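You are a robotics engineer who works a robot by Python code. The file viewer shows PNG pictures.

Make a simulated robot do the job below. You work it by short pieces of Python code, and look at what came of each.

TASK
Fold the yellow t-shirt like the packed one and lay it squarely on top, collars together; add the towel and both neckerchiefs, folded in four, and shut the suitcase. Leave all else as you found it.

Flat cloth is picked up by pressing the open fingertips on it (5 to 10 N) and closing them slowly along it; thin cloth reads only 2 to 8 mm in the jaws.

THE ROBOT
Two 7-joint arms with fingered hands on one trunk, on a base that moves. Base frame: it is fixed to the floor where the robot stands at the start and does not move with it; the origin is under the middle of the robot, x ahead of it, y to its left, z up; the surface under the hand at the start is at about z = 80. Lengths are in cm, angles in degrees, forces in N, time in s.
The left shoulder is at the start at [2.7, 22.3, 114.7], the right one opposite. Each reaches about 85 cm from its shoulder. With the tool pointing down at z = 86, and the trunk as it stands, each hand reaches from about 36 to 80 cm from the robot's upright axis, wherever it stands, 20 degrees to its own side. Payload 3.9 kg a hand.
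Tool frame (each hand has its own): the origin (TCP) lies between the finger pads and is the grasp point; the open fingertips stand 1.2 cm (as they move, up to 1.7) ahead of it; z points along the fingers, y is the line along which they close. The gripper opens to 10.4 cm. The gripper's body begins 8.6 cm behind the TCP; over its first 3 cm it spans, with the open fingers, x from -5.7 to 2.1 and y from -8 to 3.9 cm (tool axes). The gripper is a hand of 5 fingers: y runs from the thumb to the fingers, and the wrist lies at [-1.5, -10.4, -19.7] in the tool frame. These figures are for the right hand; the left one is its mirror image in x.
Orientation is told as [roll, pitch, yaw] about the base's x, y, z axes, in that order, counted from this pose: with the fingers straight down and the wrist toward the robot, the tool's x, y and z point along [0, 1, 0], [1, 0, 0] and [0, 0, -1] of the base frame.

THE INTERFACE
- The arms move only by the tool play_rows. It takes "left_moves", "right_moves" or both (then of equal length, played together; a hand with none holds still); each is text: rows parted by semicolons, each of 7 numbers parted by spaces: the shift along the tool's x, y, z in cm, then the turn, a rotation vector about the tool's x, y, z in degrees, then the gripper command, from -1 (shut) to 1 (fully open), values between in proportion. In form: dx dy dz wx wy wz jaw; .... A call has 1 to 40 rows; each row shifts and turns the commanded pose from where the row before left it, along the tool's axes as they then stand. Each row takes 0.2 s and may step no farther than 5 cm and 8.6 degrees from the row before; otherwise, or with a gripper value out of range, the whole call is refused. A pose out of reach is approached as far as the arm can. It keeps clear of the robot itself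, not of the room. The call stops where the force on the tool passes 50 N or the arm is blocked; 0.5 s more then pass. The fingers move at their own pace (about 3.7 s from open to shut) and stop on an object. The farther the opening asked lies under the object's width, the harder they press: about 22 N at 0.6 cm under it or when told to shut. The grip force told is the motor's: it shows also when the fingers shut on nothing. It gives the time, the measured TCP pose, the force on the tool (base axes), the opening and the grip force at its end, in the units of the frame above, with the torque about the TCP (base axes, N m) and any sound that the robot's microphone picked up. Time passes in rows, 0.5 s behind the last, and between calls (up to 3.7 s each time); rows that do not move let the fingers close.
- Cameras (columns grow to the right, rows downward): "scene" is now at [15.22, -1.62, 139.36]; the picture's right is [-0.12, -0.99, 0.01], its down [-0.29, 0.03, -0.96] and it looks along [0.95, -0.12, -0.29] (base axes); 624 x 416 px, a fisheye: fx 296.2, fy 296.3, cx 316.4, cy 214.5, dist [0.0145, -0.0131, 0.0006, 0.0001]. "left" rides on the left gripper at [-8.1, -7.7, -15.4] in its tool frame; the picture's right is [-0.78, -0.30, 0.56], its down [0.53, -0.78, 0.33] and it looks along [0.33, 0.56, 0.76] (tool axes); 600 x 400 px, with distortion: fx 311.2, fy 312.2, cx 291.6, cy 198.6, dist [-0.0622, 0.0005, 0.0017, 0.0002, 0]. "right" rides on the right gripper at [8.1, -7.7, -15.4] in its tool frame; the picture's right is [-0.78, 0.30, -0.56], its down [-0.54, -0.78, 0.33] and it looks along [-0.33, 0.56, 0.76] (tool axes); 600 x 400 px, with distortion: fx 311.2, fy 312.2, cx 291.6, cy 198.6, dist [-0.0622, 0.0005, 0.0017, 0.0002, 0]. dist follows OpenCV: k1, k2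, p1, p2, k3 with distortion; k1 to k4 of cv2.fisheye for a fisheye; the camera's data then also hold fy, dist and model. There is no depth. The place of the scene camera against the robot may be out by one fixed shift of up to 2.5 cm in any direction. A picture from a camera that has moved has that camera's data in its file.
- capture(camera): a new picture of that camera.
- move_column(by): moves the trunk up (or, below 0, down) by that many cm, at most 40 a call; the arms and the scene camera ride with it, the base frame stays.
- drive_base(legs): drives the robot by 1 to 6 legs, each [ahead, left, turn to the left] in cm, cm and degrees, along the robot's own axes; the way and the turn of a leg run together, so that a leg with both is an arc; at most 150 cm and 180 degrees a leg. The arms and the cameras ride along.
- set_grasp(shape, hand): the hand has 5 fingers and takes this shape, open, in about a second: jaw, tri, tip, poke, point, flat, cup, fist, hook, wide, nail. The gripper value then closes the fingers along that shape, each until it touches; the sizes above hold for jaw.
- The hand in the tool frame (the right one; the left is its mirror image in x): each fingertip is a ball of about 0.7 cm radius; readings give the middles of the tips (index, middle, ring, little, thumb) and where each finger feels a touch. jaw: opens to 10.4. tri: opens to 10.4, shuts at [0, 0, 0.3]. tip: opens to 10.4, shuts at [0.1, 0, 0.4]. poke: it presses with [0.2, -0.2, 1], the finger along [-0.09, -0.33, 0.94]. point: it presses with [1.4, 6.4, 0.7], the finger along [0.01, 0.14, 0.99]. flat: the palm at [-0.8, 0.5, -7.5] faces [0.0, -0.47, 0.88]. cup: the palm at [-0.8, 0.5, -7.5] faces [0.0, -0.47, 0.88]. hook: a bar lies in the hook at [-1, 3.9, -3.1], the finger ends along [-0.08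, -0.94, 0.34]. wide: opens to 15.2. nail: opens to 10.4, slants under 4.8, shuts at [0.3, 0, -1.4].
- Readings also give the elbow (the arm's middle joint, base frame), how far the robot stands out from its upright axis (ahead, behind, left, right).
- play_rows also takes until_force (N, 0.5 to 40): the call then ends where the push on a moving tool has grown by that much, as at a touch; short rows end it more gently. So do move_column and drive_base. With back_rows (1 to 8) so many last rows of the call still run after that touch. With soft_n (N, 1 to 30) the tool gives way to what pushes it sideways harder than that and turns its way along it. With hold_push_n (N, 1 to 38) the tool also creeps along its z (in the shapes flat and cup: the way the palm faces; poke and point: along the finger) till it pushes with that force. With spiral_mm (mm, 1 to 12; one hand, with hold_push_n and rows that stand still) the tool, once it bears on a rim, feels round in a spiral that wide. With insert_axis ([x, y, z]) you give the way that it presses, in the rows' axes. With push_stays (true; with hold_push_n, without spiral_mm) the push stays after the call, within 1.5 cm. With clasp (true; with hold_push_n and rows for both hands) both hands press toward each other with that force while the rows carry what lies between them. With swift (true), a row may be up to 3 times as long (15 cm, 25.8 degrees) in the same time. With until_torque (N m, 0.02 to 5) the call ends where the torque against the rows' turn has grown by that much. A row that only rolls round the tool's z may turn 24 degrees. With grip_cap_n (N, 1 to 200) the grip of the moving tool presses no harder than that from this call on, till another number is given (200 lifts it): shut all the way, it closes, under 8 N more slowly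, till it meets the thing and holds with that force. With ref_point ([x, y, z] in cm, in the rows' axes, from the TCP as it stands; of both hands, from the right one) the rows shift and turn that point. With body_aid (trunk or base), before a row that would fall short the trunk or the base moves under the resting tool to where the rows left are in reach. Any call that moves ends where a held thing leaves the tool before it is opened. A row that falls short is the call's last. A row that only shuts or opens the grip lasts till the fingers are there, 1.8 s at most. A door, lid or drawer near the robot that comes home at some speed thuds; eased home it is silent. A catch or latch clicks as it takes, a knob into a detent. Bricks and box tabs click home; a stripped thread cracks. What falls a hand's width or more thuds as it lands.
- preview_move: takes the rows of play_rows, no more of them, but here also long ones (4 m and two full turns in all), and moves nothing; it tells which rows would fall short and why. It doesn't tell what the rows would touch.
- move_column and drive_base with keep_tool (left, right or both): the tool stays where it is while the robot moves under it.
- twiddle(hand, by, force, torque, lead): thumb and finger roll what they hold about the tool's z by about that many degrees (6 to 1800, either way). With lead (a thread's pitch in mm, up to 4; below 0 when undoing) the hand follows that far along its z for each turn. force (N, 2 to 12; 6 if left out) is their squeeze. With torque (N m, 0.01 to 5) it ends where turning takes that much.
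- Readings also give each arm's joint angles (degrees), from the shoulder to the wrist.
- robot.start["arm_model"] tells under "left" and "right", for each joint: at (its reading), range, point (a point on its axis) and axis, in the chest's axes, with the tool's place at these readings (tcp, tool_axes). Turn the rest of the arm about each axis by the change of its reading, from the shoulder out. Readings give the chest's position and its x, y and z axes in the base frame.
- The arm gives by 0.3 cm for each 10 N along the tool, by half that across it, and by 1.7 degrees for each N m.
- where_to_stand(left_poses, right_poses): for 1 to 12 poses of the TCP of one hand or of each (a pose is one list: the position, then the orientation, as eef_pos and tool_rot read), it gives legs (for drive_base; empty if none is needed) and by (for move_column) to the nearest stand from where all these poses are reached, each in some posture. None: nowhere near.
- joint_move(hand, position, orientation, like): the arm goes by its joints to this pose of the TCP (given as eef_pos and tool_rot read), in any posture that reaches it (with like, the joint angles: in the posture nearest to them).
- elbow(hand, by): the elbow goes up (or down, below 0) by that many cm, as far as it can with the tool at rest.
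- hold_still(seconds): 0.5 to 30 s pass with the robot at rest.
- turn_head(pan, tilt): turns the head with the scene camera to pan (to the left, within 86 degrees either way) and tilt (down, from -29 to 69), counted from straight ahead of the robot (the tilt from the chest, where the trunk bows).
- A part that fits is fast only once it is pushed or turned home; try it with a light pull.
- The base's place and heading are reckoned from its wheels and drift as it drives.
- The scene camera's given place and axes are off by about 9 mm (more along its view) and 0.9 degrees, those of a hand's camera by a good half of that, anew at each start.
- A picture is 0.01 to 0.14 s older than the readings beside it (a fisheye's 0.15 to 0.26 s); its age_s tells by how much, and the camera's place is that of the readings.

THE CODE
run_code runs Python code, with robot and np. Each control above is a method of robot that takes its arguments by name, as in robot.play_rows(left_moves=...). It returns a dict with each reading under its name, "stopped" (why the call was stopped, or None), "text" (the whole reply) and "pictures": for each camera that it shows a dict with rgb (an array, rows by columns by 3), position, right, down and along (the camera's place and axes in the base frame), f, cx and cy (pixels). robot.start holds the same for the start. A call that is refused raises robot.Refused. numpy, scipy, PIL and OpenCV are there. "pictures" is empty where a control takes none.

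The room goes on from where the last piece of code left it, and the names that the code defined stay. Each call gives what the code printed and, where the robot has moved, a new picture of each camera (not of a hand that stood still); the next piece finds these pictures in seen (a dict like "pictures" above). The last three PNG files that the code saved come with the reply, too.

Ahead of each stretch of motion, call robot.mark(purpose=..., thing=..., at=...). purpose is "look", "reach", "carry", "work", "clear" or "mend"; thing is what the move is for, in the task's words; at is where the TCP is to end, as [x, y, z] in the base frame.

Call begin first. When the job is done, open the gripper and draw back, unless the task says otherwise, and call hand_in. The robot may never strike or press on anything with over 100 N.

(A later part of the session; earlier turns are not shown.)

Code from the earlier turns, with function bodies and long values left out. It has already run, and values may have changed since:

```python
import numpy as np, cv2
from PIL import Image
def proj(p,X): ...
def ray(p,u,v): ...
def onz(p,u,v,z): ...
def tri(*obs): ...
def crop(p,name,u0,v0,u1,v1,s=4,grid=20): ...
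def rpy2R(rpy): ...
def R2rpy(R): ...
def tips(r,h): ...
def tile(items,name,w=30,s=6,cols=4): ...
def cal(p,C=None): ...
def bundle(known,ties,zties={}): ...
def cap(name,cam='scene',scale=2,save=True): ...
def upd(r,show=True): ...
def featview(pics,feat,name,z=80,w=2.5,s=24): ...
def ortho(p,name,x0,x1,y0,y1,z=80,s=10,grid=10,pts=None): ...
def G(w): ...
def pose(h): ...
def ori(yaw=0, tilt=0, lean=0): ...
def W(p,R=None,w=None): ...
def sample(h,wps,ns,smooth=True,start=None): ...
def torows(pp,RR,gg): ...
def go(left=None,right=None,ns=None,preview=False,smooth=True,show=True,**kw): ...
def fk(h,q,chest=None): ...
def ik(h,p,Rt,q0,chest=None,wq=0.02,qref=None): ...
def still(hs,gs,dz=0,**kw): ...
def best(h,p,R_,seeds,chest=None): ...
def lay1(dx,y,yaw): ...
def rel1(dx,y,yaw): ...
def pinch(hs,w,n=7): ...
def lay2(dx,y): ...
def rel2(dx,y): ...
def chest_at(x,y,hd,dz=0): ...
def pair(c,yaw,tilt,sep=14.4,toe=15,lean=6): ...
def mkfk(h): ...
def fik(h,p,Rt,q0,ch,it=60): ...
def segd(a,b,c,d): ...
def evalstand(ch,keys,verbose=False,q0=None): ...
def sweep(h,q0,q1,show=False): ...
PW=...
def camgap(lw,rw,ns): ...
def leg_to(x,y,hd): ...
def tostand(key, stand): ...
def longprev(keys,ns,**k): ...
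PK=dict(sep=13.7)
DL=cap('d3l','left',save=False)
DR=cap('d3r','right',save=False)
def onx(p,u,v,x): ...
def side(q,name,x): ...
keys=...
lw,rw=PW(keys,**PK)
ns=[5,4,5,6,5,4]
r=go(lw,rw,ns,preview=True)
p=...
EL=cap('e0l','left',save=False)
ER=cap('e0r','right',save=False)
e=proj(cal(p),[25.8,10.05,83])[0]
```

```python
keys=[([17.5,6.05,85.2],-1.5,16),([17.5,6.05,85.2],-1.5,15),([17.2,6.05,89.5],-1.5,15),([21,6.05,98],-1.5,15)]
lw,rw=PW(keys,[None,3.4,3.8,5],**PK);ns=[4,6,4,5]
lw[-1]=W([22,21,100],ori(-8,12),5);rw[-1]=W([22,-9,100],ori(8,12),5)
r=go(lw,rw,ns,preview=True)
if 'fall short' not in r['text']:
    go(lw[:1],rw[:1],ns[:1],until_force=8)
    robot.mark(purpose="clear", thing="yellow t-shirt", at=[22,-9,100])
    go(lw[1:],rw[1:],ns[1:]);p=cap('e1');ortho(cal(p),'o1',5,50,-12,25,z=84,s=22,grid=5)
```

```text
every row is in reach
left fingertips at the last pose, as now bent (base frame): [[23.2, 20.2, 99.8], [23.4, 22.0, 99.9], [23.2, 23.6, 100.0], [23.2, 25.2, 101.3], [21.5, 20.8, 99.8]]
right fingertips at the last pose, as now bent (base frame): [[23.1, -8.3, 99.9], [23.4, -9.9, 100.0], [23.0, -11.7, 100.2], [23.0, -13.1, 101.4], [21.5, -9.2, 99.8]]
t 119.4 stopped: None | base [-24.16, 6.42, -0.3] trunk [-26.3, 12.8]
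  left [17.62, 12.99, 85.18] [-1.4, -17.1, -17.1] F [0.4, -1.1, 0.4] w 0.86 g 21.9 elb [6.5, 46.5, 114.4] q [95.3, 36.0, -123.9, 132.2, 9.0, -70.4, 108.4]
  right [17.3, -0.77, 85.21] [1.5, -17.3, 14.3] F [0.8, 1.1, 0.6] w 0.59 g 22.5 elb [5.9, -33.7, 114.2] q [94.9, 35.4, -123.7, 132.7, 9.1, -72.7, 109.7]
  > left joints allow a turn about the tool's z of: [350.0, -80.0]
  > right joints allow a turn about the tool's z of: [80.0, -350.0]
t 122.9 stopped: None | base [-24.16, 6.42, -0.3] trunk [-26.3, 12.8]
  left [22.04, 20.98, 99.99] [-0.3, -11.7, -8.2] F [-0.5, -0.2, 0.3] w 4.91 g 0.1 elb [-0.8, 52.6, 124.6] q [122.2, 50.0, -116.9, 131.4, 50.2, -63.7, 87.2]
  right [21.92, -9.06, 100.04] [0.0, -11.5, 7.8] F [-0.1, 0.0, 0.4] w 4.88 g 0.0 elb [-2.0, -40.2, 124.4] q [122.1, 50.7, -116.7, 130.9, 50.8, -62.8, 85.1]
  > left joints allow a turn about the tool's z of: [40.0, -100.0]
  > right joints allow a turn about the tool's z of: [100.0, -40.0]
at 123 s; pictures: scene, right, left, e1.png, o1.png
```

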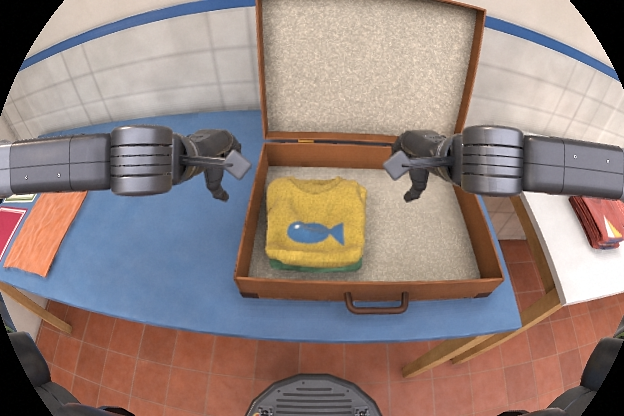

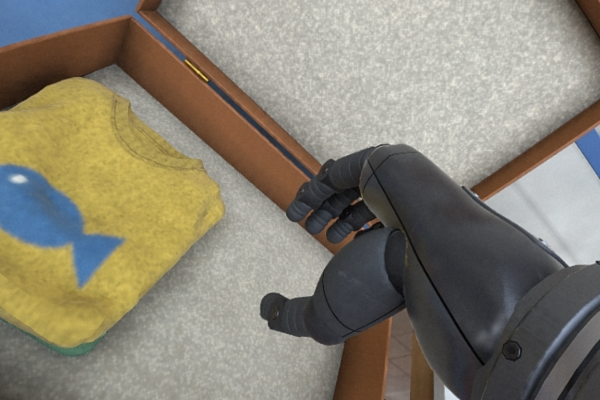

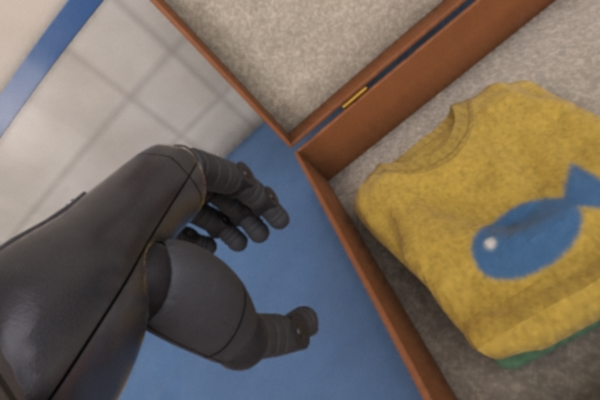

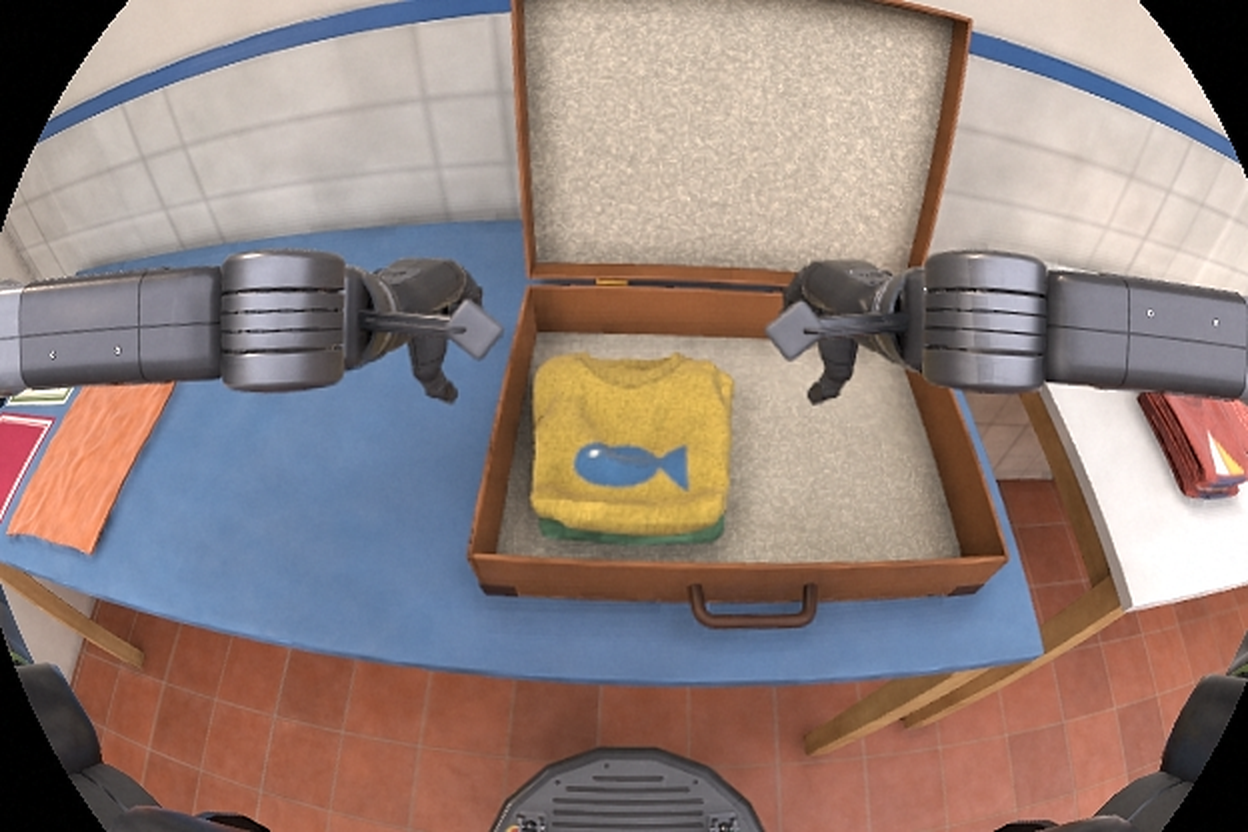

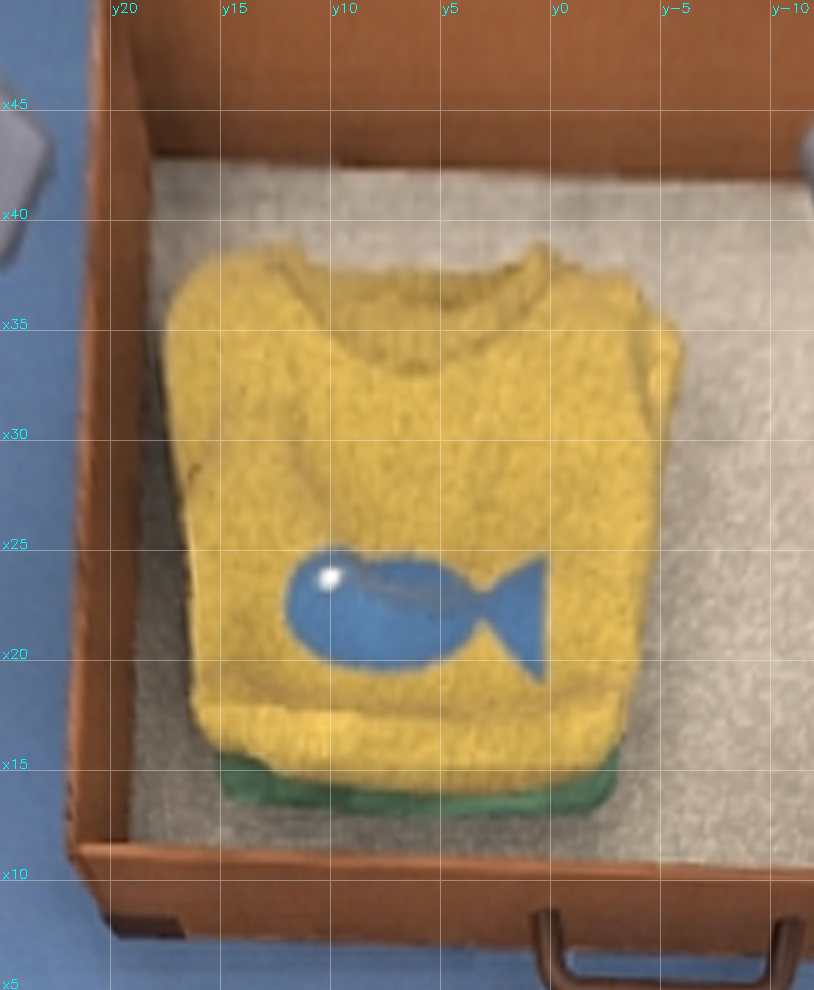

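```python
EL=cap('e1l','left',save=False);ER=cap('e1r','right',save=False)
e=proj(cal(p),[23.8,10.05,84])[0]
print('eye',tri((cal(p),*e),(cal(ER),19,179),(cal(EL),490,243)))
e=proj(cal(p),[39,0.3,84])[0]
print('collar R',tri((cal(p),*e),(cal(ER),200,161),(cal(EL),454,104)))
e=proj(cal(p),[24.8,0.3,84])[0]
print('tail T',tri((cal(p),*e),(cal(ER),126,238),(cal(EL),572,163)))
e=proj(cal(p),[18.8,0.4,84])[0]
print('tail B',tri((cal(p),*e),(cal(ER),81,290)))
# visual hull outline of the yellow shirt
def ymask(rgb):
    hsv=cv2.cvtColor(rgb,cv2.COLOR_RGB2HSV)
    return (((hsv[...,0]>=17)&(hsv[...,0]<=34)&(hsv[...,1]>105))|((hsv[...,0]>95)&(hsv[...,0]<115)&(hsv[...,1]>90))).astype(np.uint8)*255
ims=[]
for z in (82.5,84,85.5):
    ms=[]
    for q in (p,EL,ER):
        qq=cal(q);qq['rgb']=np.dstack([ymask(q['rgb'])]*3);ms.append(ortho(qq,None,10,45,-10,21,z=z,s=14,grid=0)[...,0])
    im=np.dstack(ms).copy()
    gpts=np.array([[15.8,15.3],[37.3,15.6],[39.5,11],[39.3,0.4],[36.7,-4.3],[15,-3]])
    cv2.polylines(im,[np.round(np.c_[(21-gpts[:,1])*14,(45-gpts[:,0])*14]).astype(np.int32)],True,(0,140,0),1)
    ims.append(im)
Image.fromarray(np.hstack(ims)).save('t1.png')
crop(ER,'c2',0,60,260,380,s=3,grid=0)
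crop(EL,'c3',340,60,600,380,s=3,grid=0)
```

```text
eye (array([22.63,  9.81, 85.58]), [array([0.6, 0.1]), array([-0.6, -0.8]), array([-0.6,  0.3])])
collar R (array([40.07,  0.13, 82.87]), [array([0.2, 0.2]), array([ 0.2, -0.7]), array([0.2, 0.2])])
tail T (array([24.31,  0.22, 84.77]), [array([ 0.8, -0.3]), array([-1.3, -0.2]), array([-0.7,  0.5])])
tail B (array([18.91,  0.22, 83.7 ]), [array([0.7, 0.3]), array([-0.9, -1.7])])
at 123 s; pictures: t1.png, c2.png, c3.png
```

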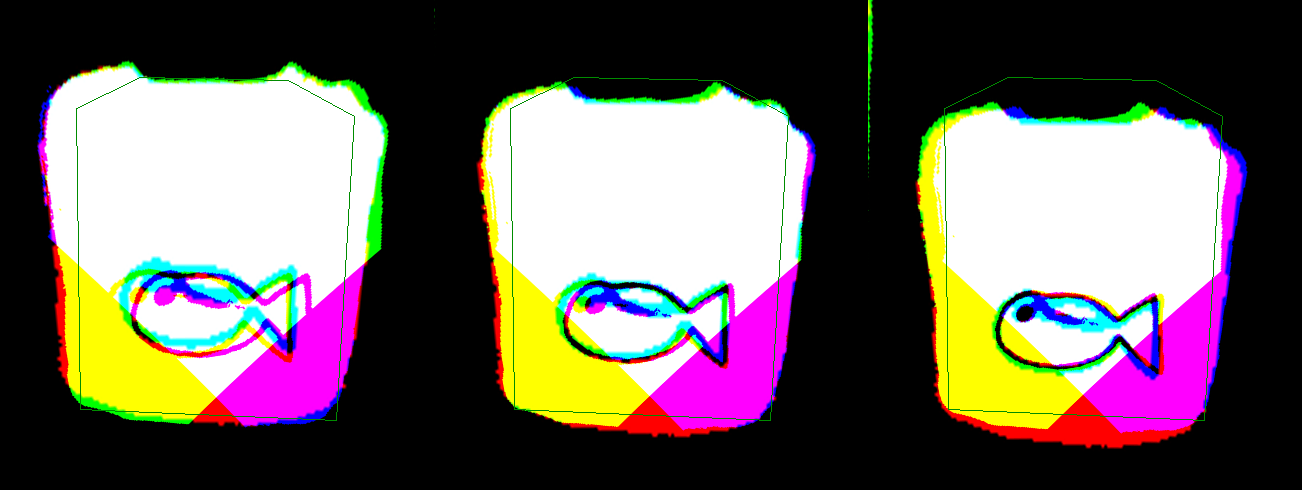

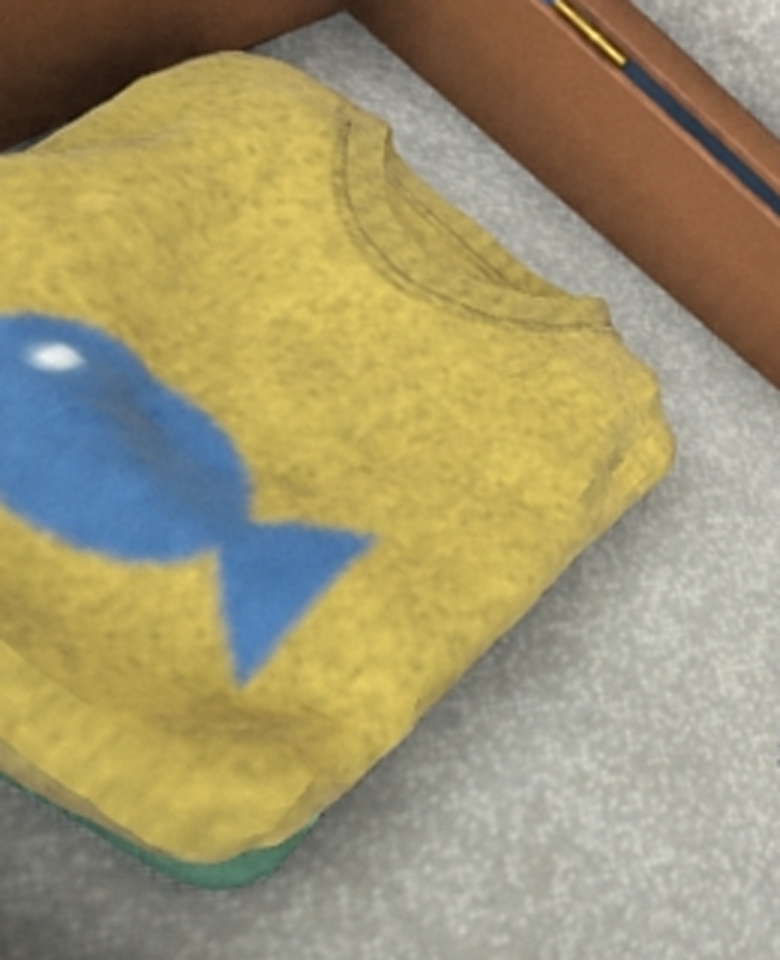

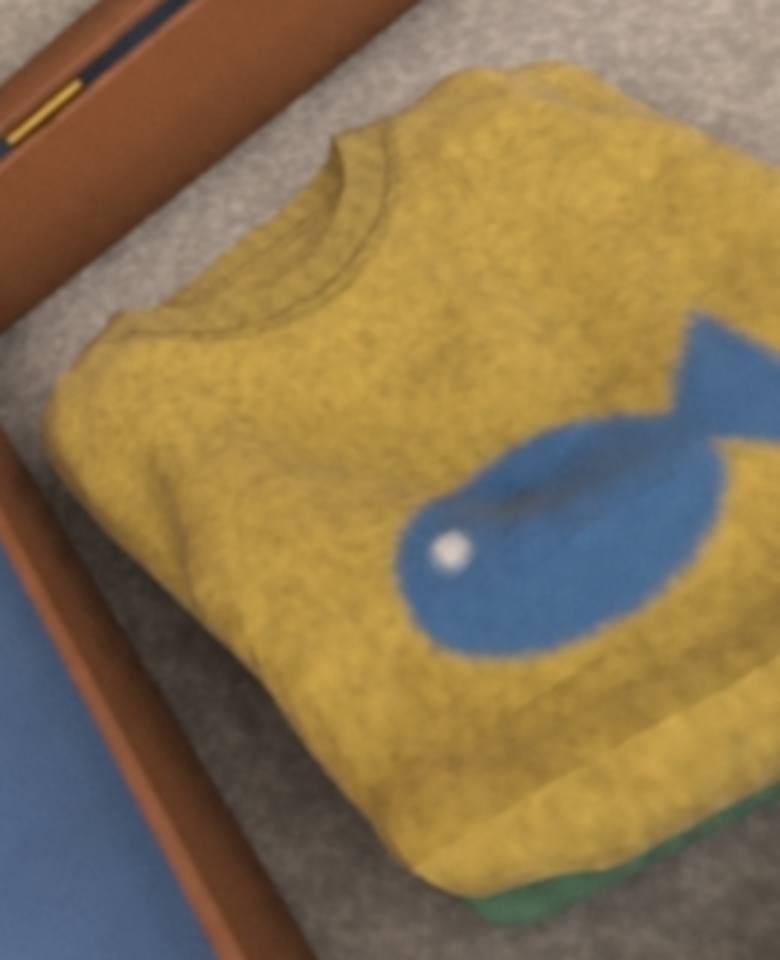

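```python
Rt=ori(0,3,10)
rw=[W([33,-10.5,90],Rt,2.2),W([34.4,-9.3,83.1]),W([34.4,-3.9,83.0])]
ns=[7,5,8]
r=go(None,rw,ns,preview=True)
if 'fall short' not in r['text']:
    robot.mark(purpose="work", thing="yellow t-shirt", at=[34.4,-3.9,83])
    go(None,rw,ns);p=cap('e2');ortho(cal(p),'o1',5,50,-12,25,z=83.5,s=22,grid=5)
    cap('e2l','left')
```

```text
every row is in reach
right fingertips at the last pose, as now bent (base frame): [[37.8, -3.2, 82.9], [37.8, -4.9, 82.6], [37.9, -6.6, 82.6], [38.0, -8.3, 83.7], [31.3, -3.8, 82.5]]
t 127.4 stopped: None | base [-24.16, 6.42, -0.3] trunk [-26.3, 12.8]
  left [22.09, 21.01, 99.96] [-0.2, -11.8, -8.2] F [-0.6, 0.2, 0.2] w 4.93 g 0.1 elb [-0.8, 52.6, 124.6] q [122.1, 50.0, -116.9, 131.5, 49.9, -63.8, 87.4]
  right [34.59, -3.94, 83.05] [9.7, -3.3, -0.1] F [0.3, -0.5, 0.0] w 2.0 g 0.1 elb [7.3, -31.2, 115.0] q [95.8, 30.6, -117.2, 91.5, 45.9, -43.2, 91.0]
  > right joints allow a turn about the tool's z of: [120.0, -30.0]
at 128 s; pictures: scene, right, e2.png, o1.png, e2l.png
```

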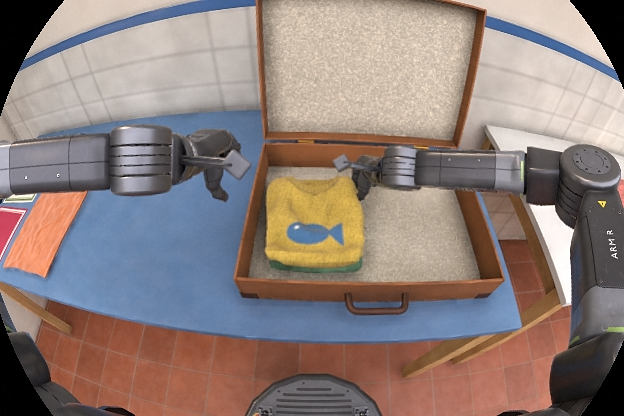

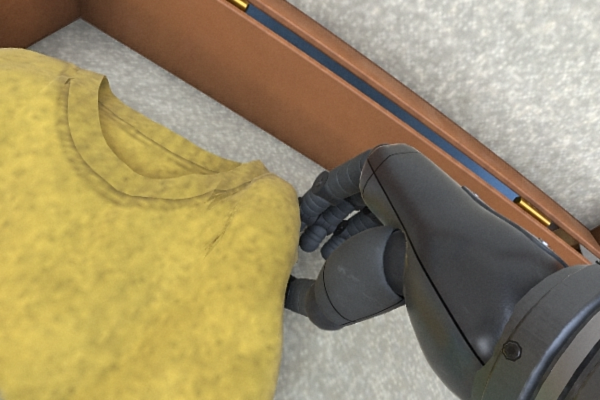

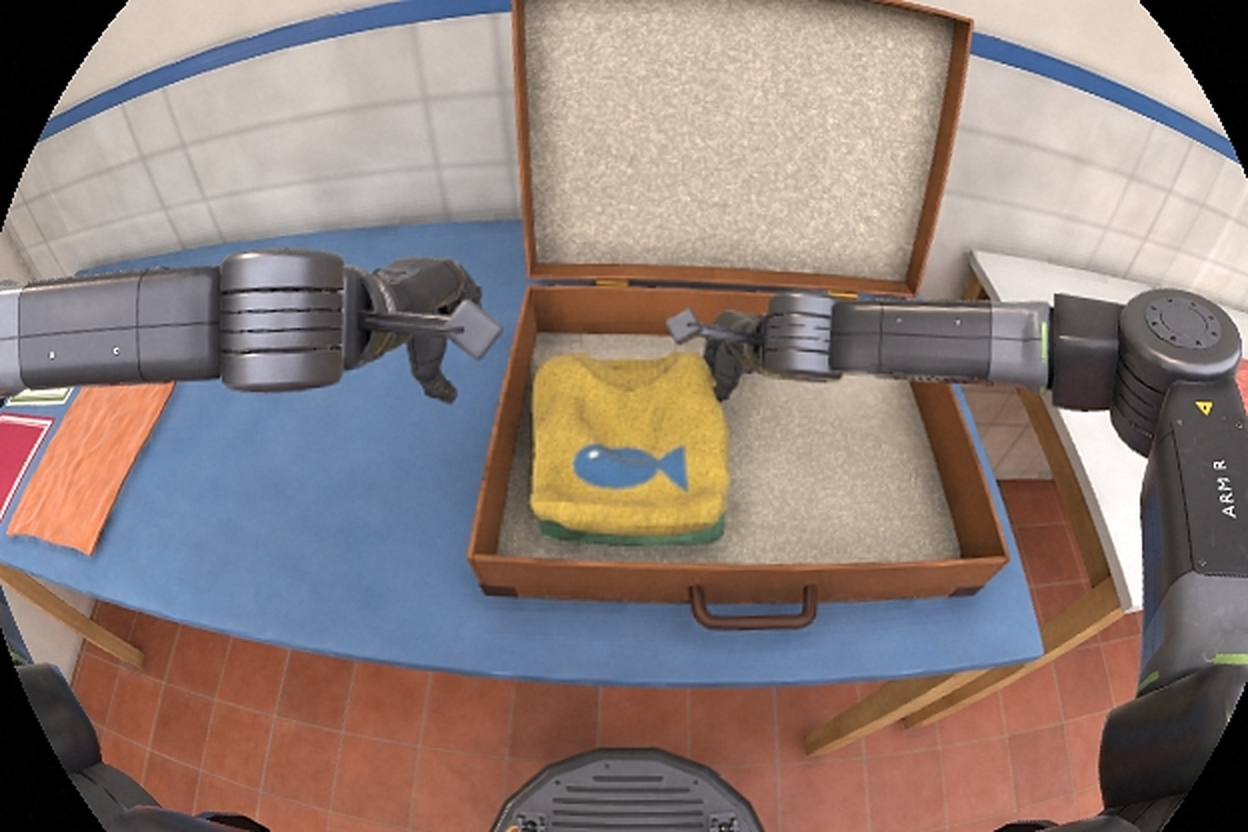

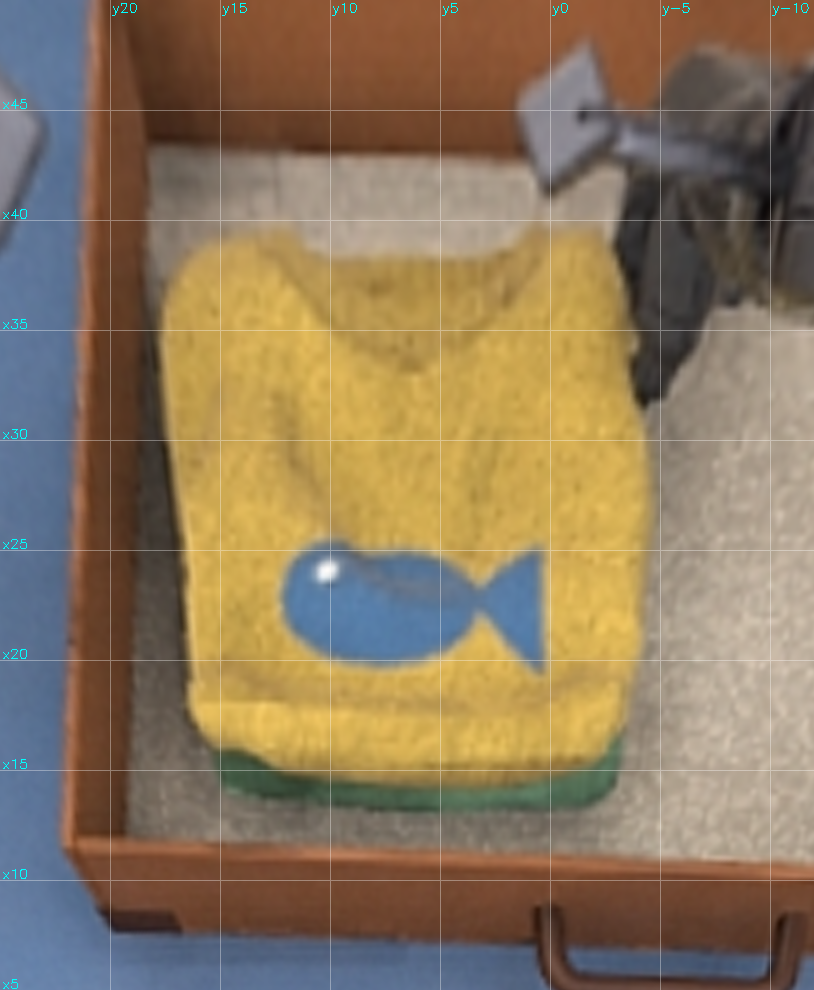

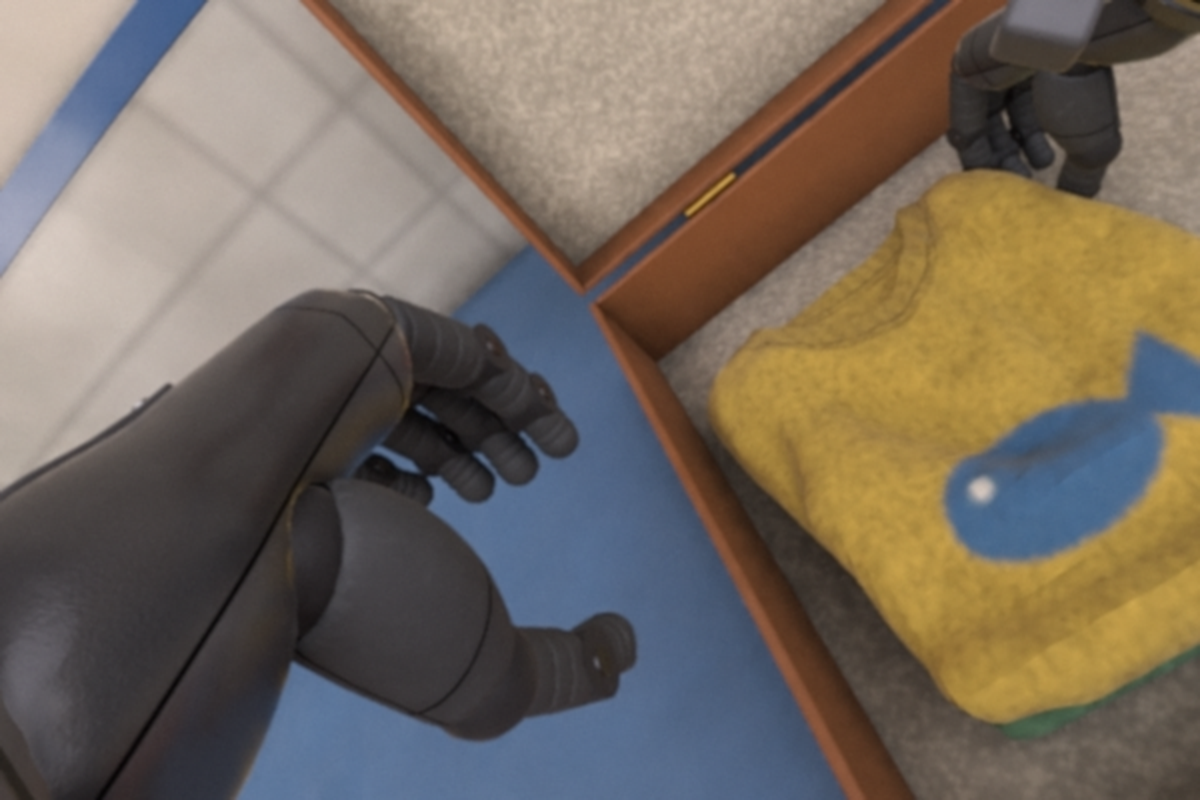

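```python
go(None,[W([34.2,-2.9,83.0])],[3])
robot.mark(purpose="clear", thing="yellow t-shirt", at=[30,-12,97])
go(None,[W([34.2,-7.5,83.3]),W([33,-10,89]),W([30,-12,97],ori(0,8,0),4)],[4,3,4])
p=cap('e3');ortho(cal(p),'o1',5,50,-12,25,z=83.5,s=22,grid=5);cap('e3l','left')
```

```text
t 128.7 stopped: None | base [-24.16, 6.42, -0.3] trunk [-26.3, 12.8]
  left [22.09, 21.01, 99.96] [-0.2, -11.8, -8.2] F [-0.4, 0.3, 0.4] w 4.93 g 0.1 elb [-0.8, 52.6, 124.6] q [122.1, 50.0, -116.9, 131.5, 49.9, -63.8, 87.3]
  right [34.23, -2.83, 83.03] [9.8, -3.3, 0.0] F [0.2, -0.7, 0.1] w 2.13 g 0.0 elb [7.6, -30.6, 114.8] q [95.4, 29.5, -116.5, 91.9, 45.2, -44.6, 92.2]
  > right joints allow a turn about the tool's z of: [120.0, -40.0]
t 131.4 stopped: None | base [-24.16, 6.42, -0.3] trunk [-26.3, 12.8]
  left [22.1, 21.0, 99.97] [-0.2, -11.8, -8.2] F [-0.3, 0.2, 0.2] w 4.93 g 0.0 elb [-0.8, 52.6, 124.6] q [122.3, 50.0, -116.8, 131.4, 50.2, -63.8, 87.2]
  right [29.92, -12.11, 96.95] [0.2, -8.2, 0.0] F [0.1, 0.0, -0.2] w 3.89 g 0.1 elb [0.8, -38.1, 123.6] q [117.6, 45.3, -119.5, 112.7, 54.1, -57.3, 81.8]
  > right joints allow a turn about the tool's z of: [120.0, -40.0]
at 131 s; pictures: scene, right, e3.png, o1.png, e3l.png
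```

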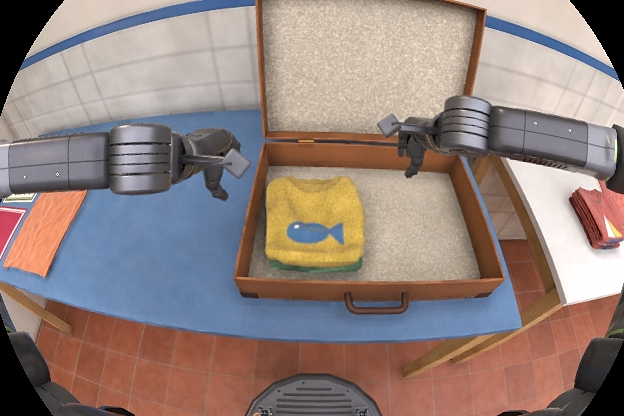

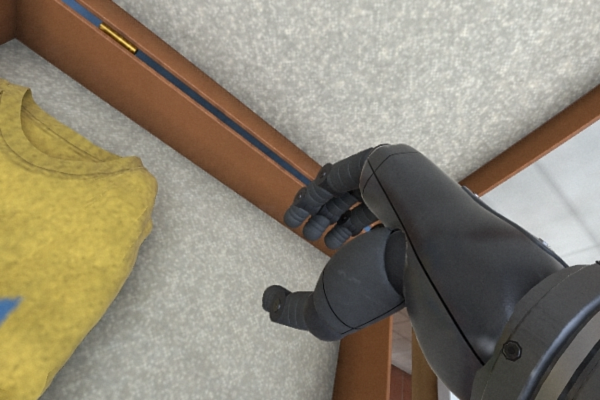

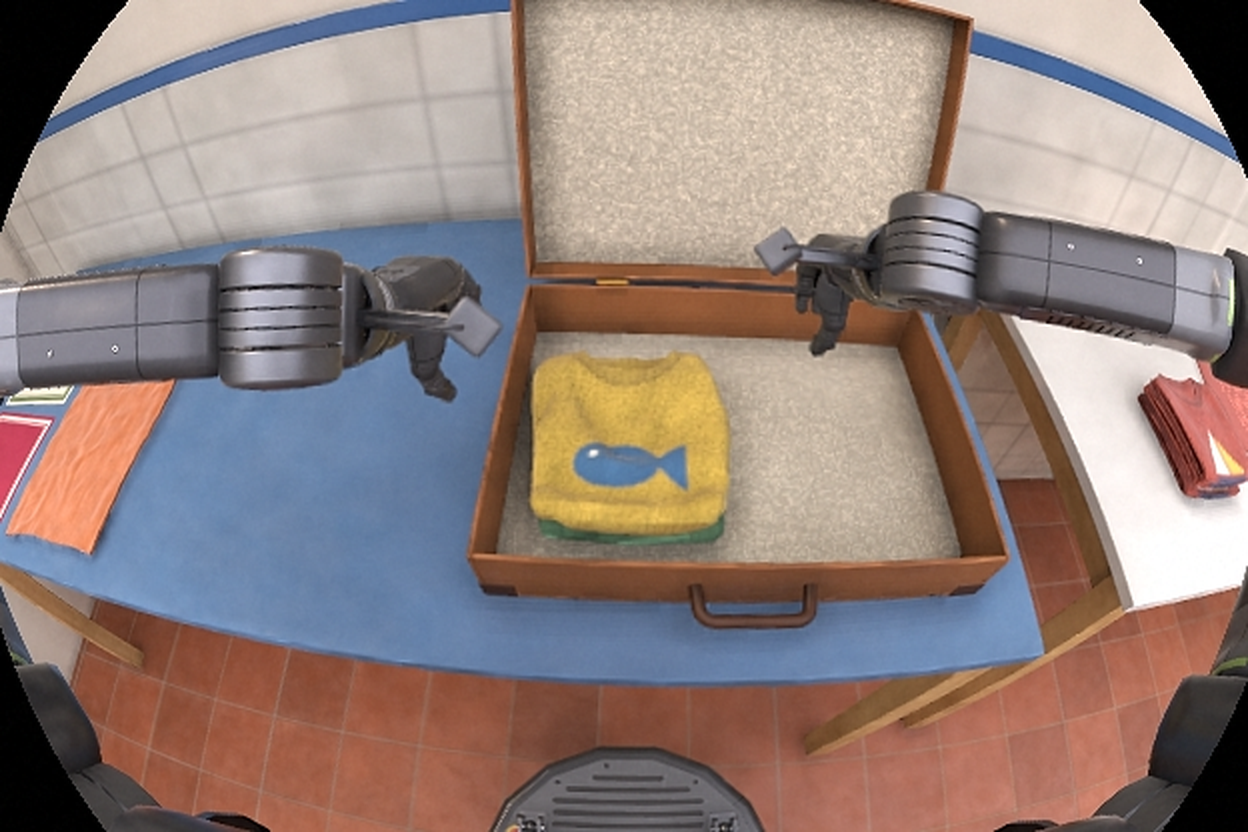

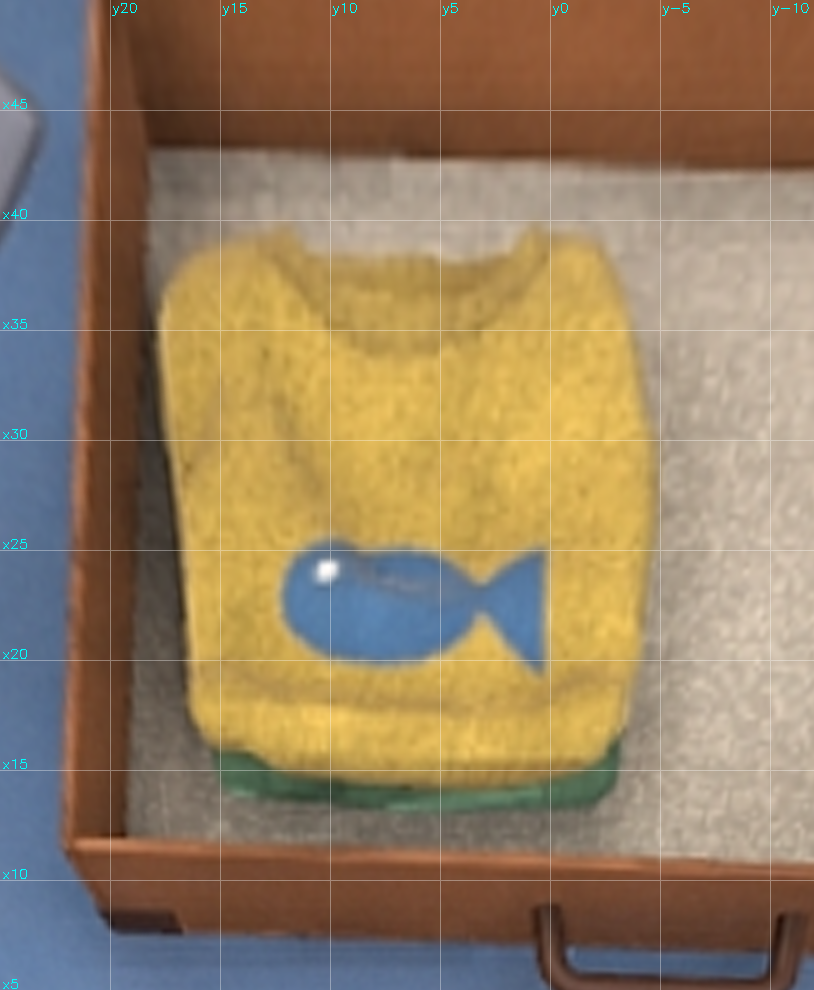

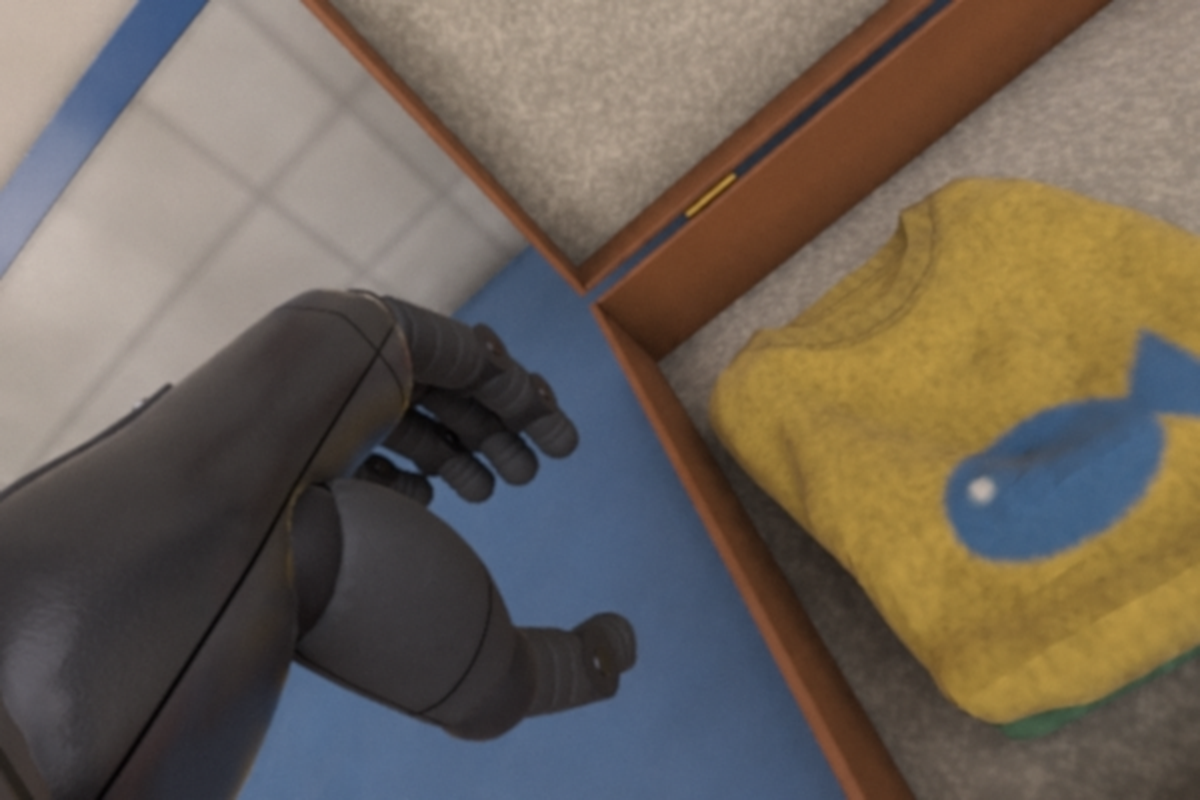

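```python
print('leg foot',onz(cal(p),405,375,0),'white leg',onz(cal(p),454,362,0),'left leg',onz(cal(p),71,331,0))
print('base front',[onz(cal(p),313,374,z) for z in (20,35,50)],'side',[onz(cal(p),383,414,z) for z in (20,35,50)])
robot.mark(purpose="reach", thing="towel", at=[37,70,97])
upd(robot.drive_base(legs=[leg_to(-18,88,0)]))
p=cap('f0');ortho(cal(p),'o1',0,68,70,150,z=80.2,s=15,grid=5)
```

```text
leg foot [  1.56 -34.05   0.  ] white leg [  4.61 -59.11   0.  ] left leg [  8.8  144.67   0.  ]
base front [array([ 1.71,  6.89, 20.  ]), array([-0.21,  6.8 , 35.  ]), array([-2.13,  6.72, 50.  ])] side [array([-15.08, -18.49,  20.  ]), array([-14.81, -15.26,  35.  ]), array([-14.54, -12.04,  50.  ])]
t 136.4 stopped: None | base [-17.96, 88.98, -1.0] trunk [-26.2, 12.9]
  left [28.33, 103.25, 99.95] [-0.2, -11.8, -8.5] F [-0.6, 0.2, 0.2] w 4.93 g 0.0 elb [5.6, 135.0, 124.6] q [122.3, 50.0, -116.8, 131.5, 50.2, -63.8, 87.2]
  right [35.99, 70.14, 96.9] [0.2, -8.1, -0.3] F [0.2, -0.1, 0.2] w 3.89 g 0.1 elb [6.7, 44.4, 123.6] q [117.6, 45.2, -119.5, 112.6, 54.2, -57.3, 81.8]
at 136 s; pictures: scene, right, left, f0.png, o1.png
```

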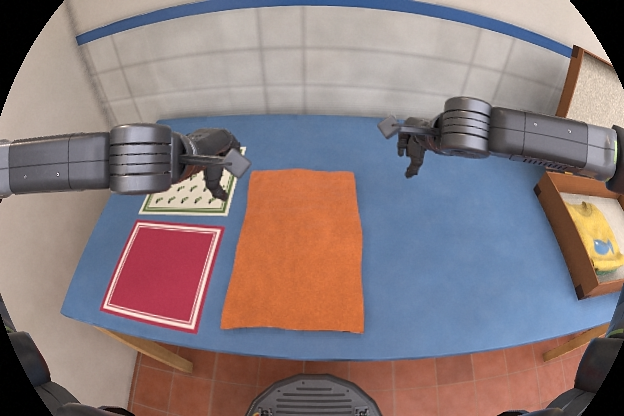

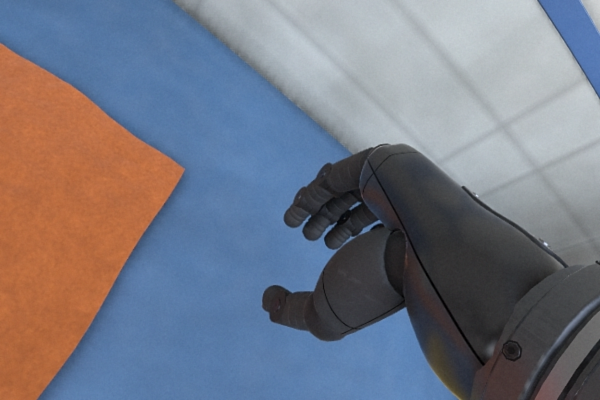

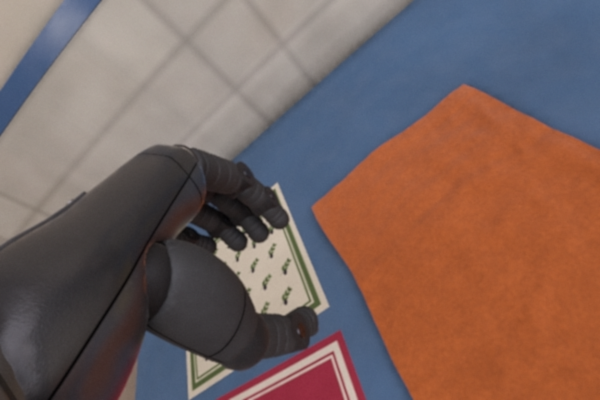

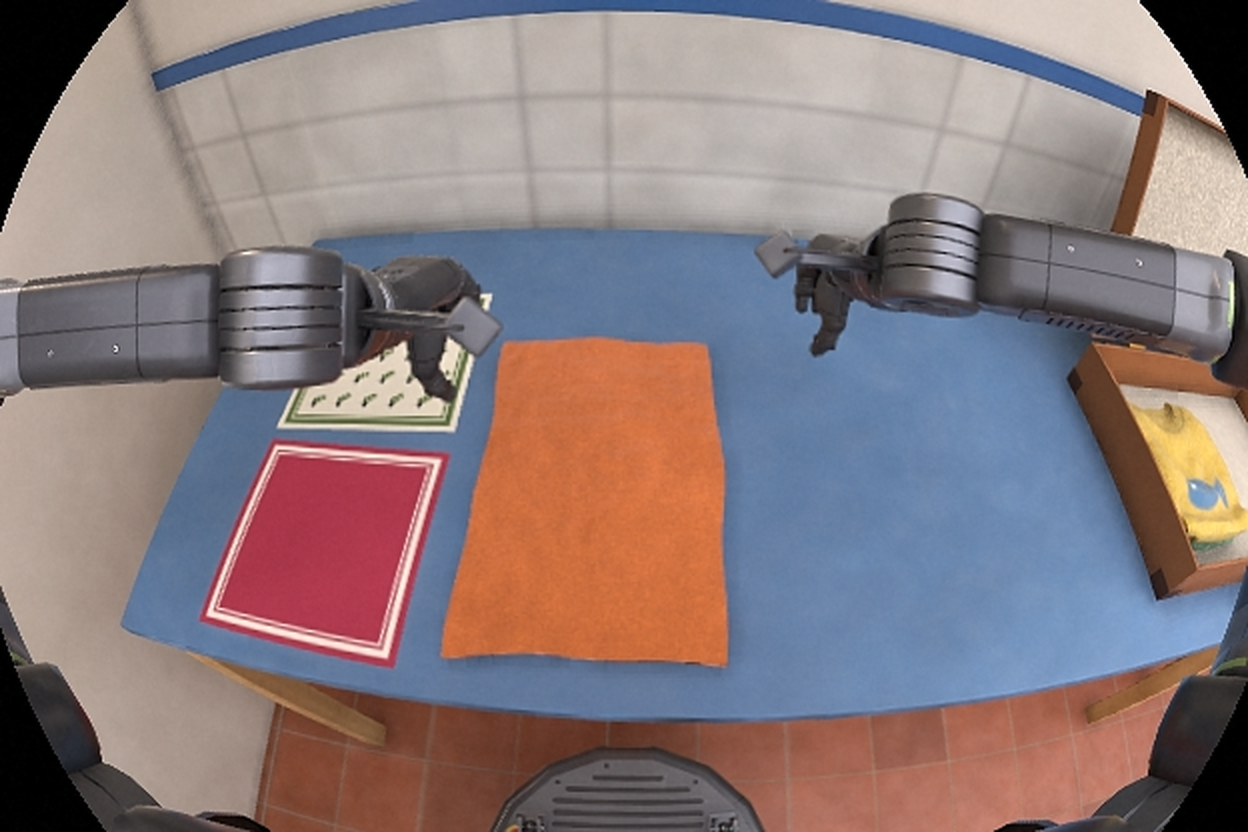

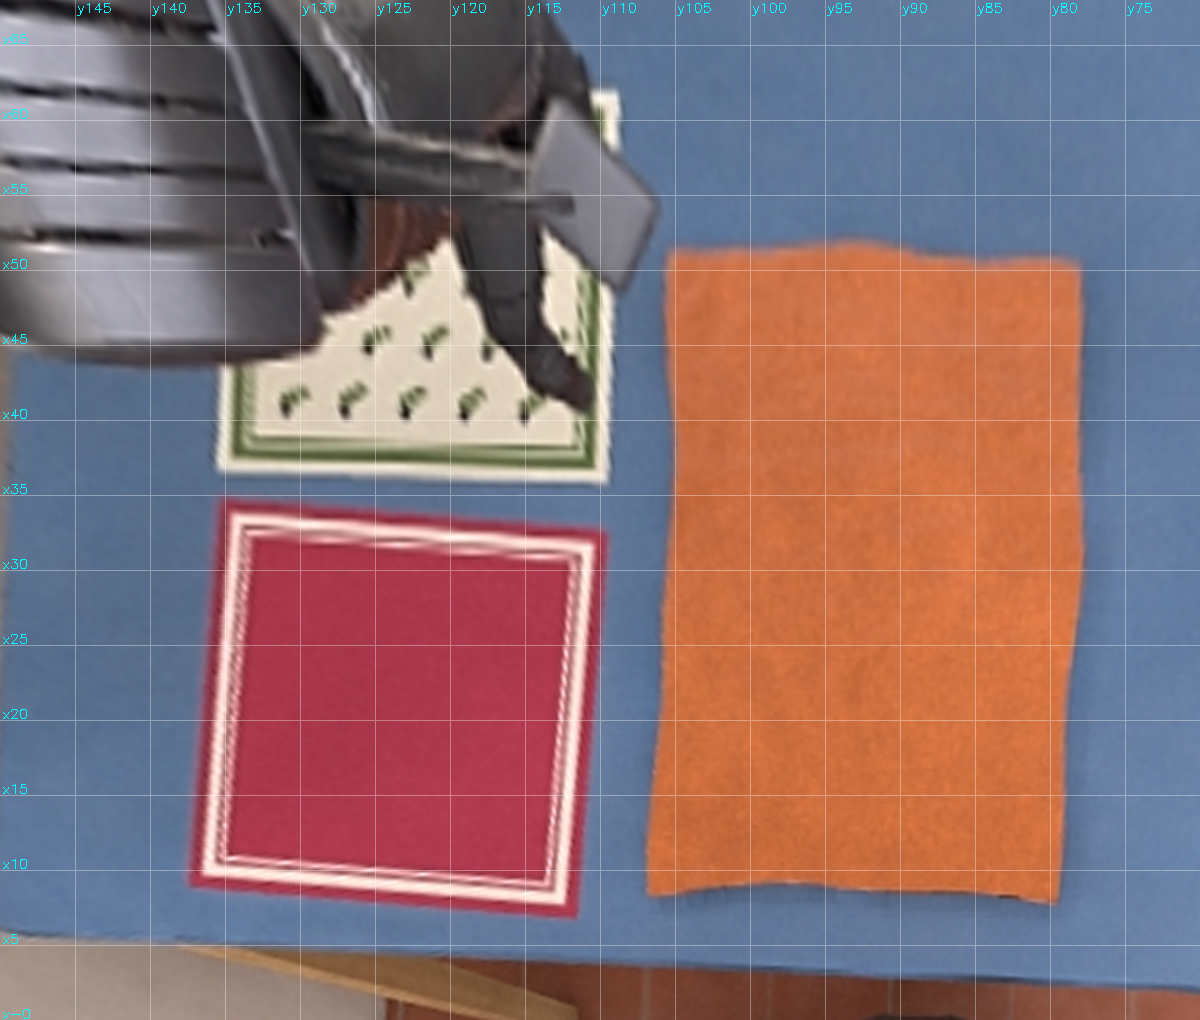

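```python
FL=cap('f0l','left',save=False);FR=cap('f0r','right',save=False)
print(onz(cal(FL),464,85,80.3),onz(cal(FL),312,208,80.3),onz(cal(FR),185,169,80.3))
TK=dict(sep=22.4,toe=0,lean=0)
def dirv(a): return np.array([np.cos(np.radians(a)),np.sin(np.radians(a)),0])
def laykeys(c0,psi,L,tl=-30,z0=80.3,over=1.5):
    # c0: where the free edges land; L: cloth below the fingertips; laying toward psi
    d=dirv(psi);c0=np.array([c0[0],c0[1],z0])
    f=lambda s,h,t:(list(c0+d*s+[0,0,h]),psi,t)
    return [f(-0.5,L+1.2,tl*.6),f(0.33*L,0.80*L,tl*.85),f(0.68*L,0.47*L,tl),f(0.92*L,0.2*L+0.6,tl),f(L+over,2.2,tl)]
c=[29.5,91.7]
keys=[([*c,82.2],-1.2,0),([*c,96],-1.2,0),([28.5,90,103],-25,-5)]+laykeys([26,86],-50,19)
longprev(keys+[([42,67,88],-50,-15),([33,77,88],40,0),([33,77,82],40,0),([33,77,102],40,0),([42,88,104],0,10)],[3,3,2,2,2,2,2,1,2,8,1,3,5],**TK)
```

```text
[50.29 78.1  80.3 ] [ 50.73 105.33  80.3 ] [50.29 77.81 80.3 ]
['left hand would fall short: row 14, 15, 16, 17, 18, 19, 20, 21 (row 14: the arm is stretched; short by 2.8 cm and 1.0 degrees; another posture of the arm reaches the last pose; with body_aid the robot looks for a place from which the rows are in reach)']
at 136 s; pictures: scene
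```

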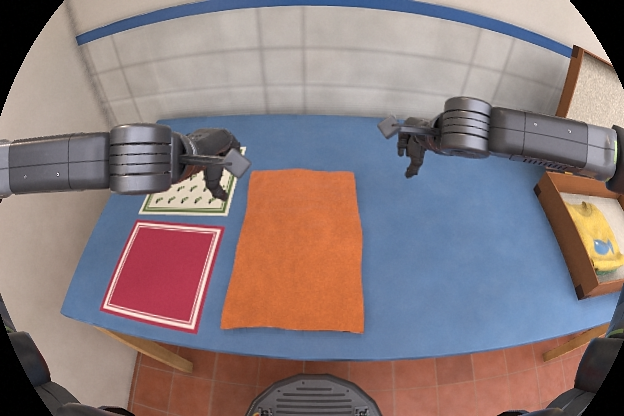

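```python
keys=[([*c,82.2],-1.2,0),([*c,96],-1.2,0),([25,93,103],-25,-5)]+laykeys([21,93],-50,19)
longprev(keys+[([36.5,74.5,88],-50,-15),([28,84.5,88],40,0),([28,84.5,82],40,0),([28,84.5,102],40,0),([42,88,104],0,10)],[3,3,2,2,2,2,2,1,2,8,1,3,5],**TK)
lw,rw=PW([([29.4,91.7,87],-1.2,0),([29.4,91.7,82.2],-1.2,0)],4.5,**TK);ns=[7,3]
print(camgap(lw,rw,ns));go(lw,rw,ns,preview=True)
```

```text
['left hand would fall short: row 17, 18 (row 17: the arm is stretched; short by 3.0 cm and 0.0 degrees; another posture of the arm reaches the last pose; with body_aid the robot looks for a place from which the rows are in reach)']
[21.1 17.7 14.5 11.8  9.5  7.8  6.7  6.2  6.2  6.2  6.2]
every row is in reach
left fingertips at the last pose, as now bent (base frame): [[32.8, 102.2, 81.8], [32.9, 103.9, 81.8], [33.0, 105.5, 82.1], [33.2, 107.1, 83.4], [26.3, 103.0, 81.9]]
right fingertips at the last pose, as now bent (base frame): [[31.9, 81.1, 81.8], [31.9, 79.4, 81.8], [31.9, 77.7, 82.1], [32.1, 76.1, 83.4], [26.4, 80.6, 81.9]]
at 136 s; pictures: scene
```

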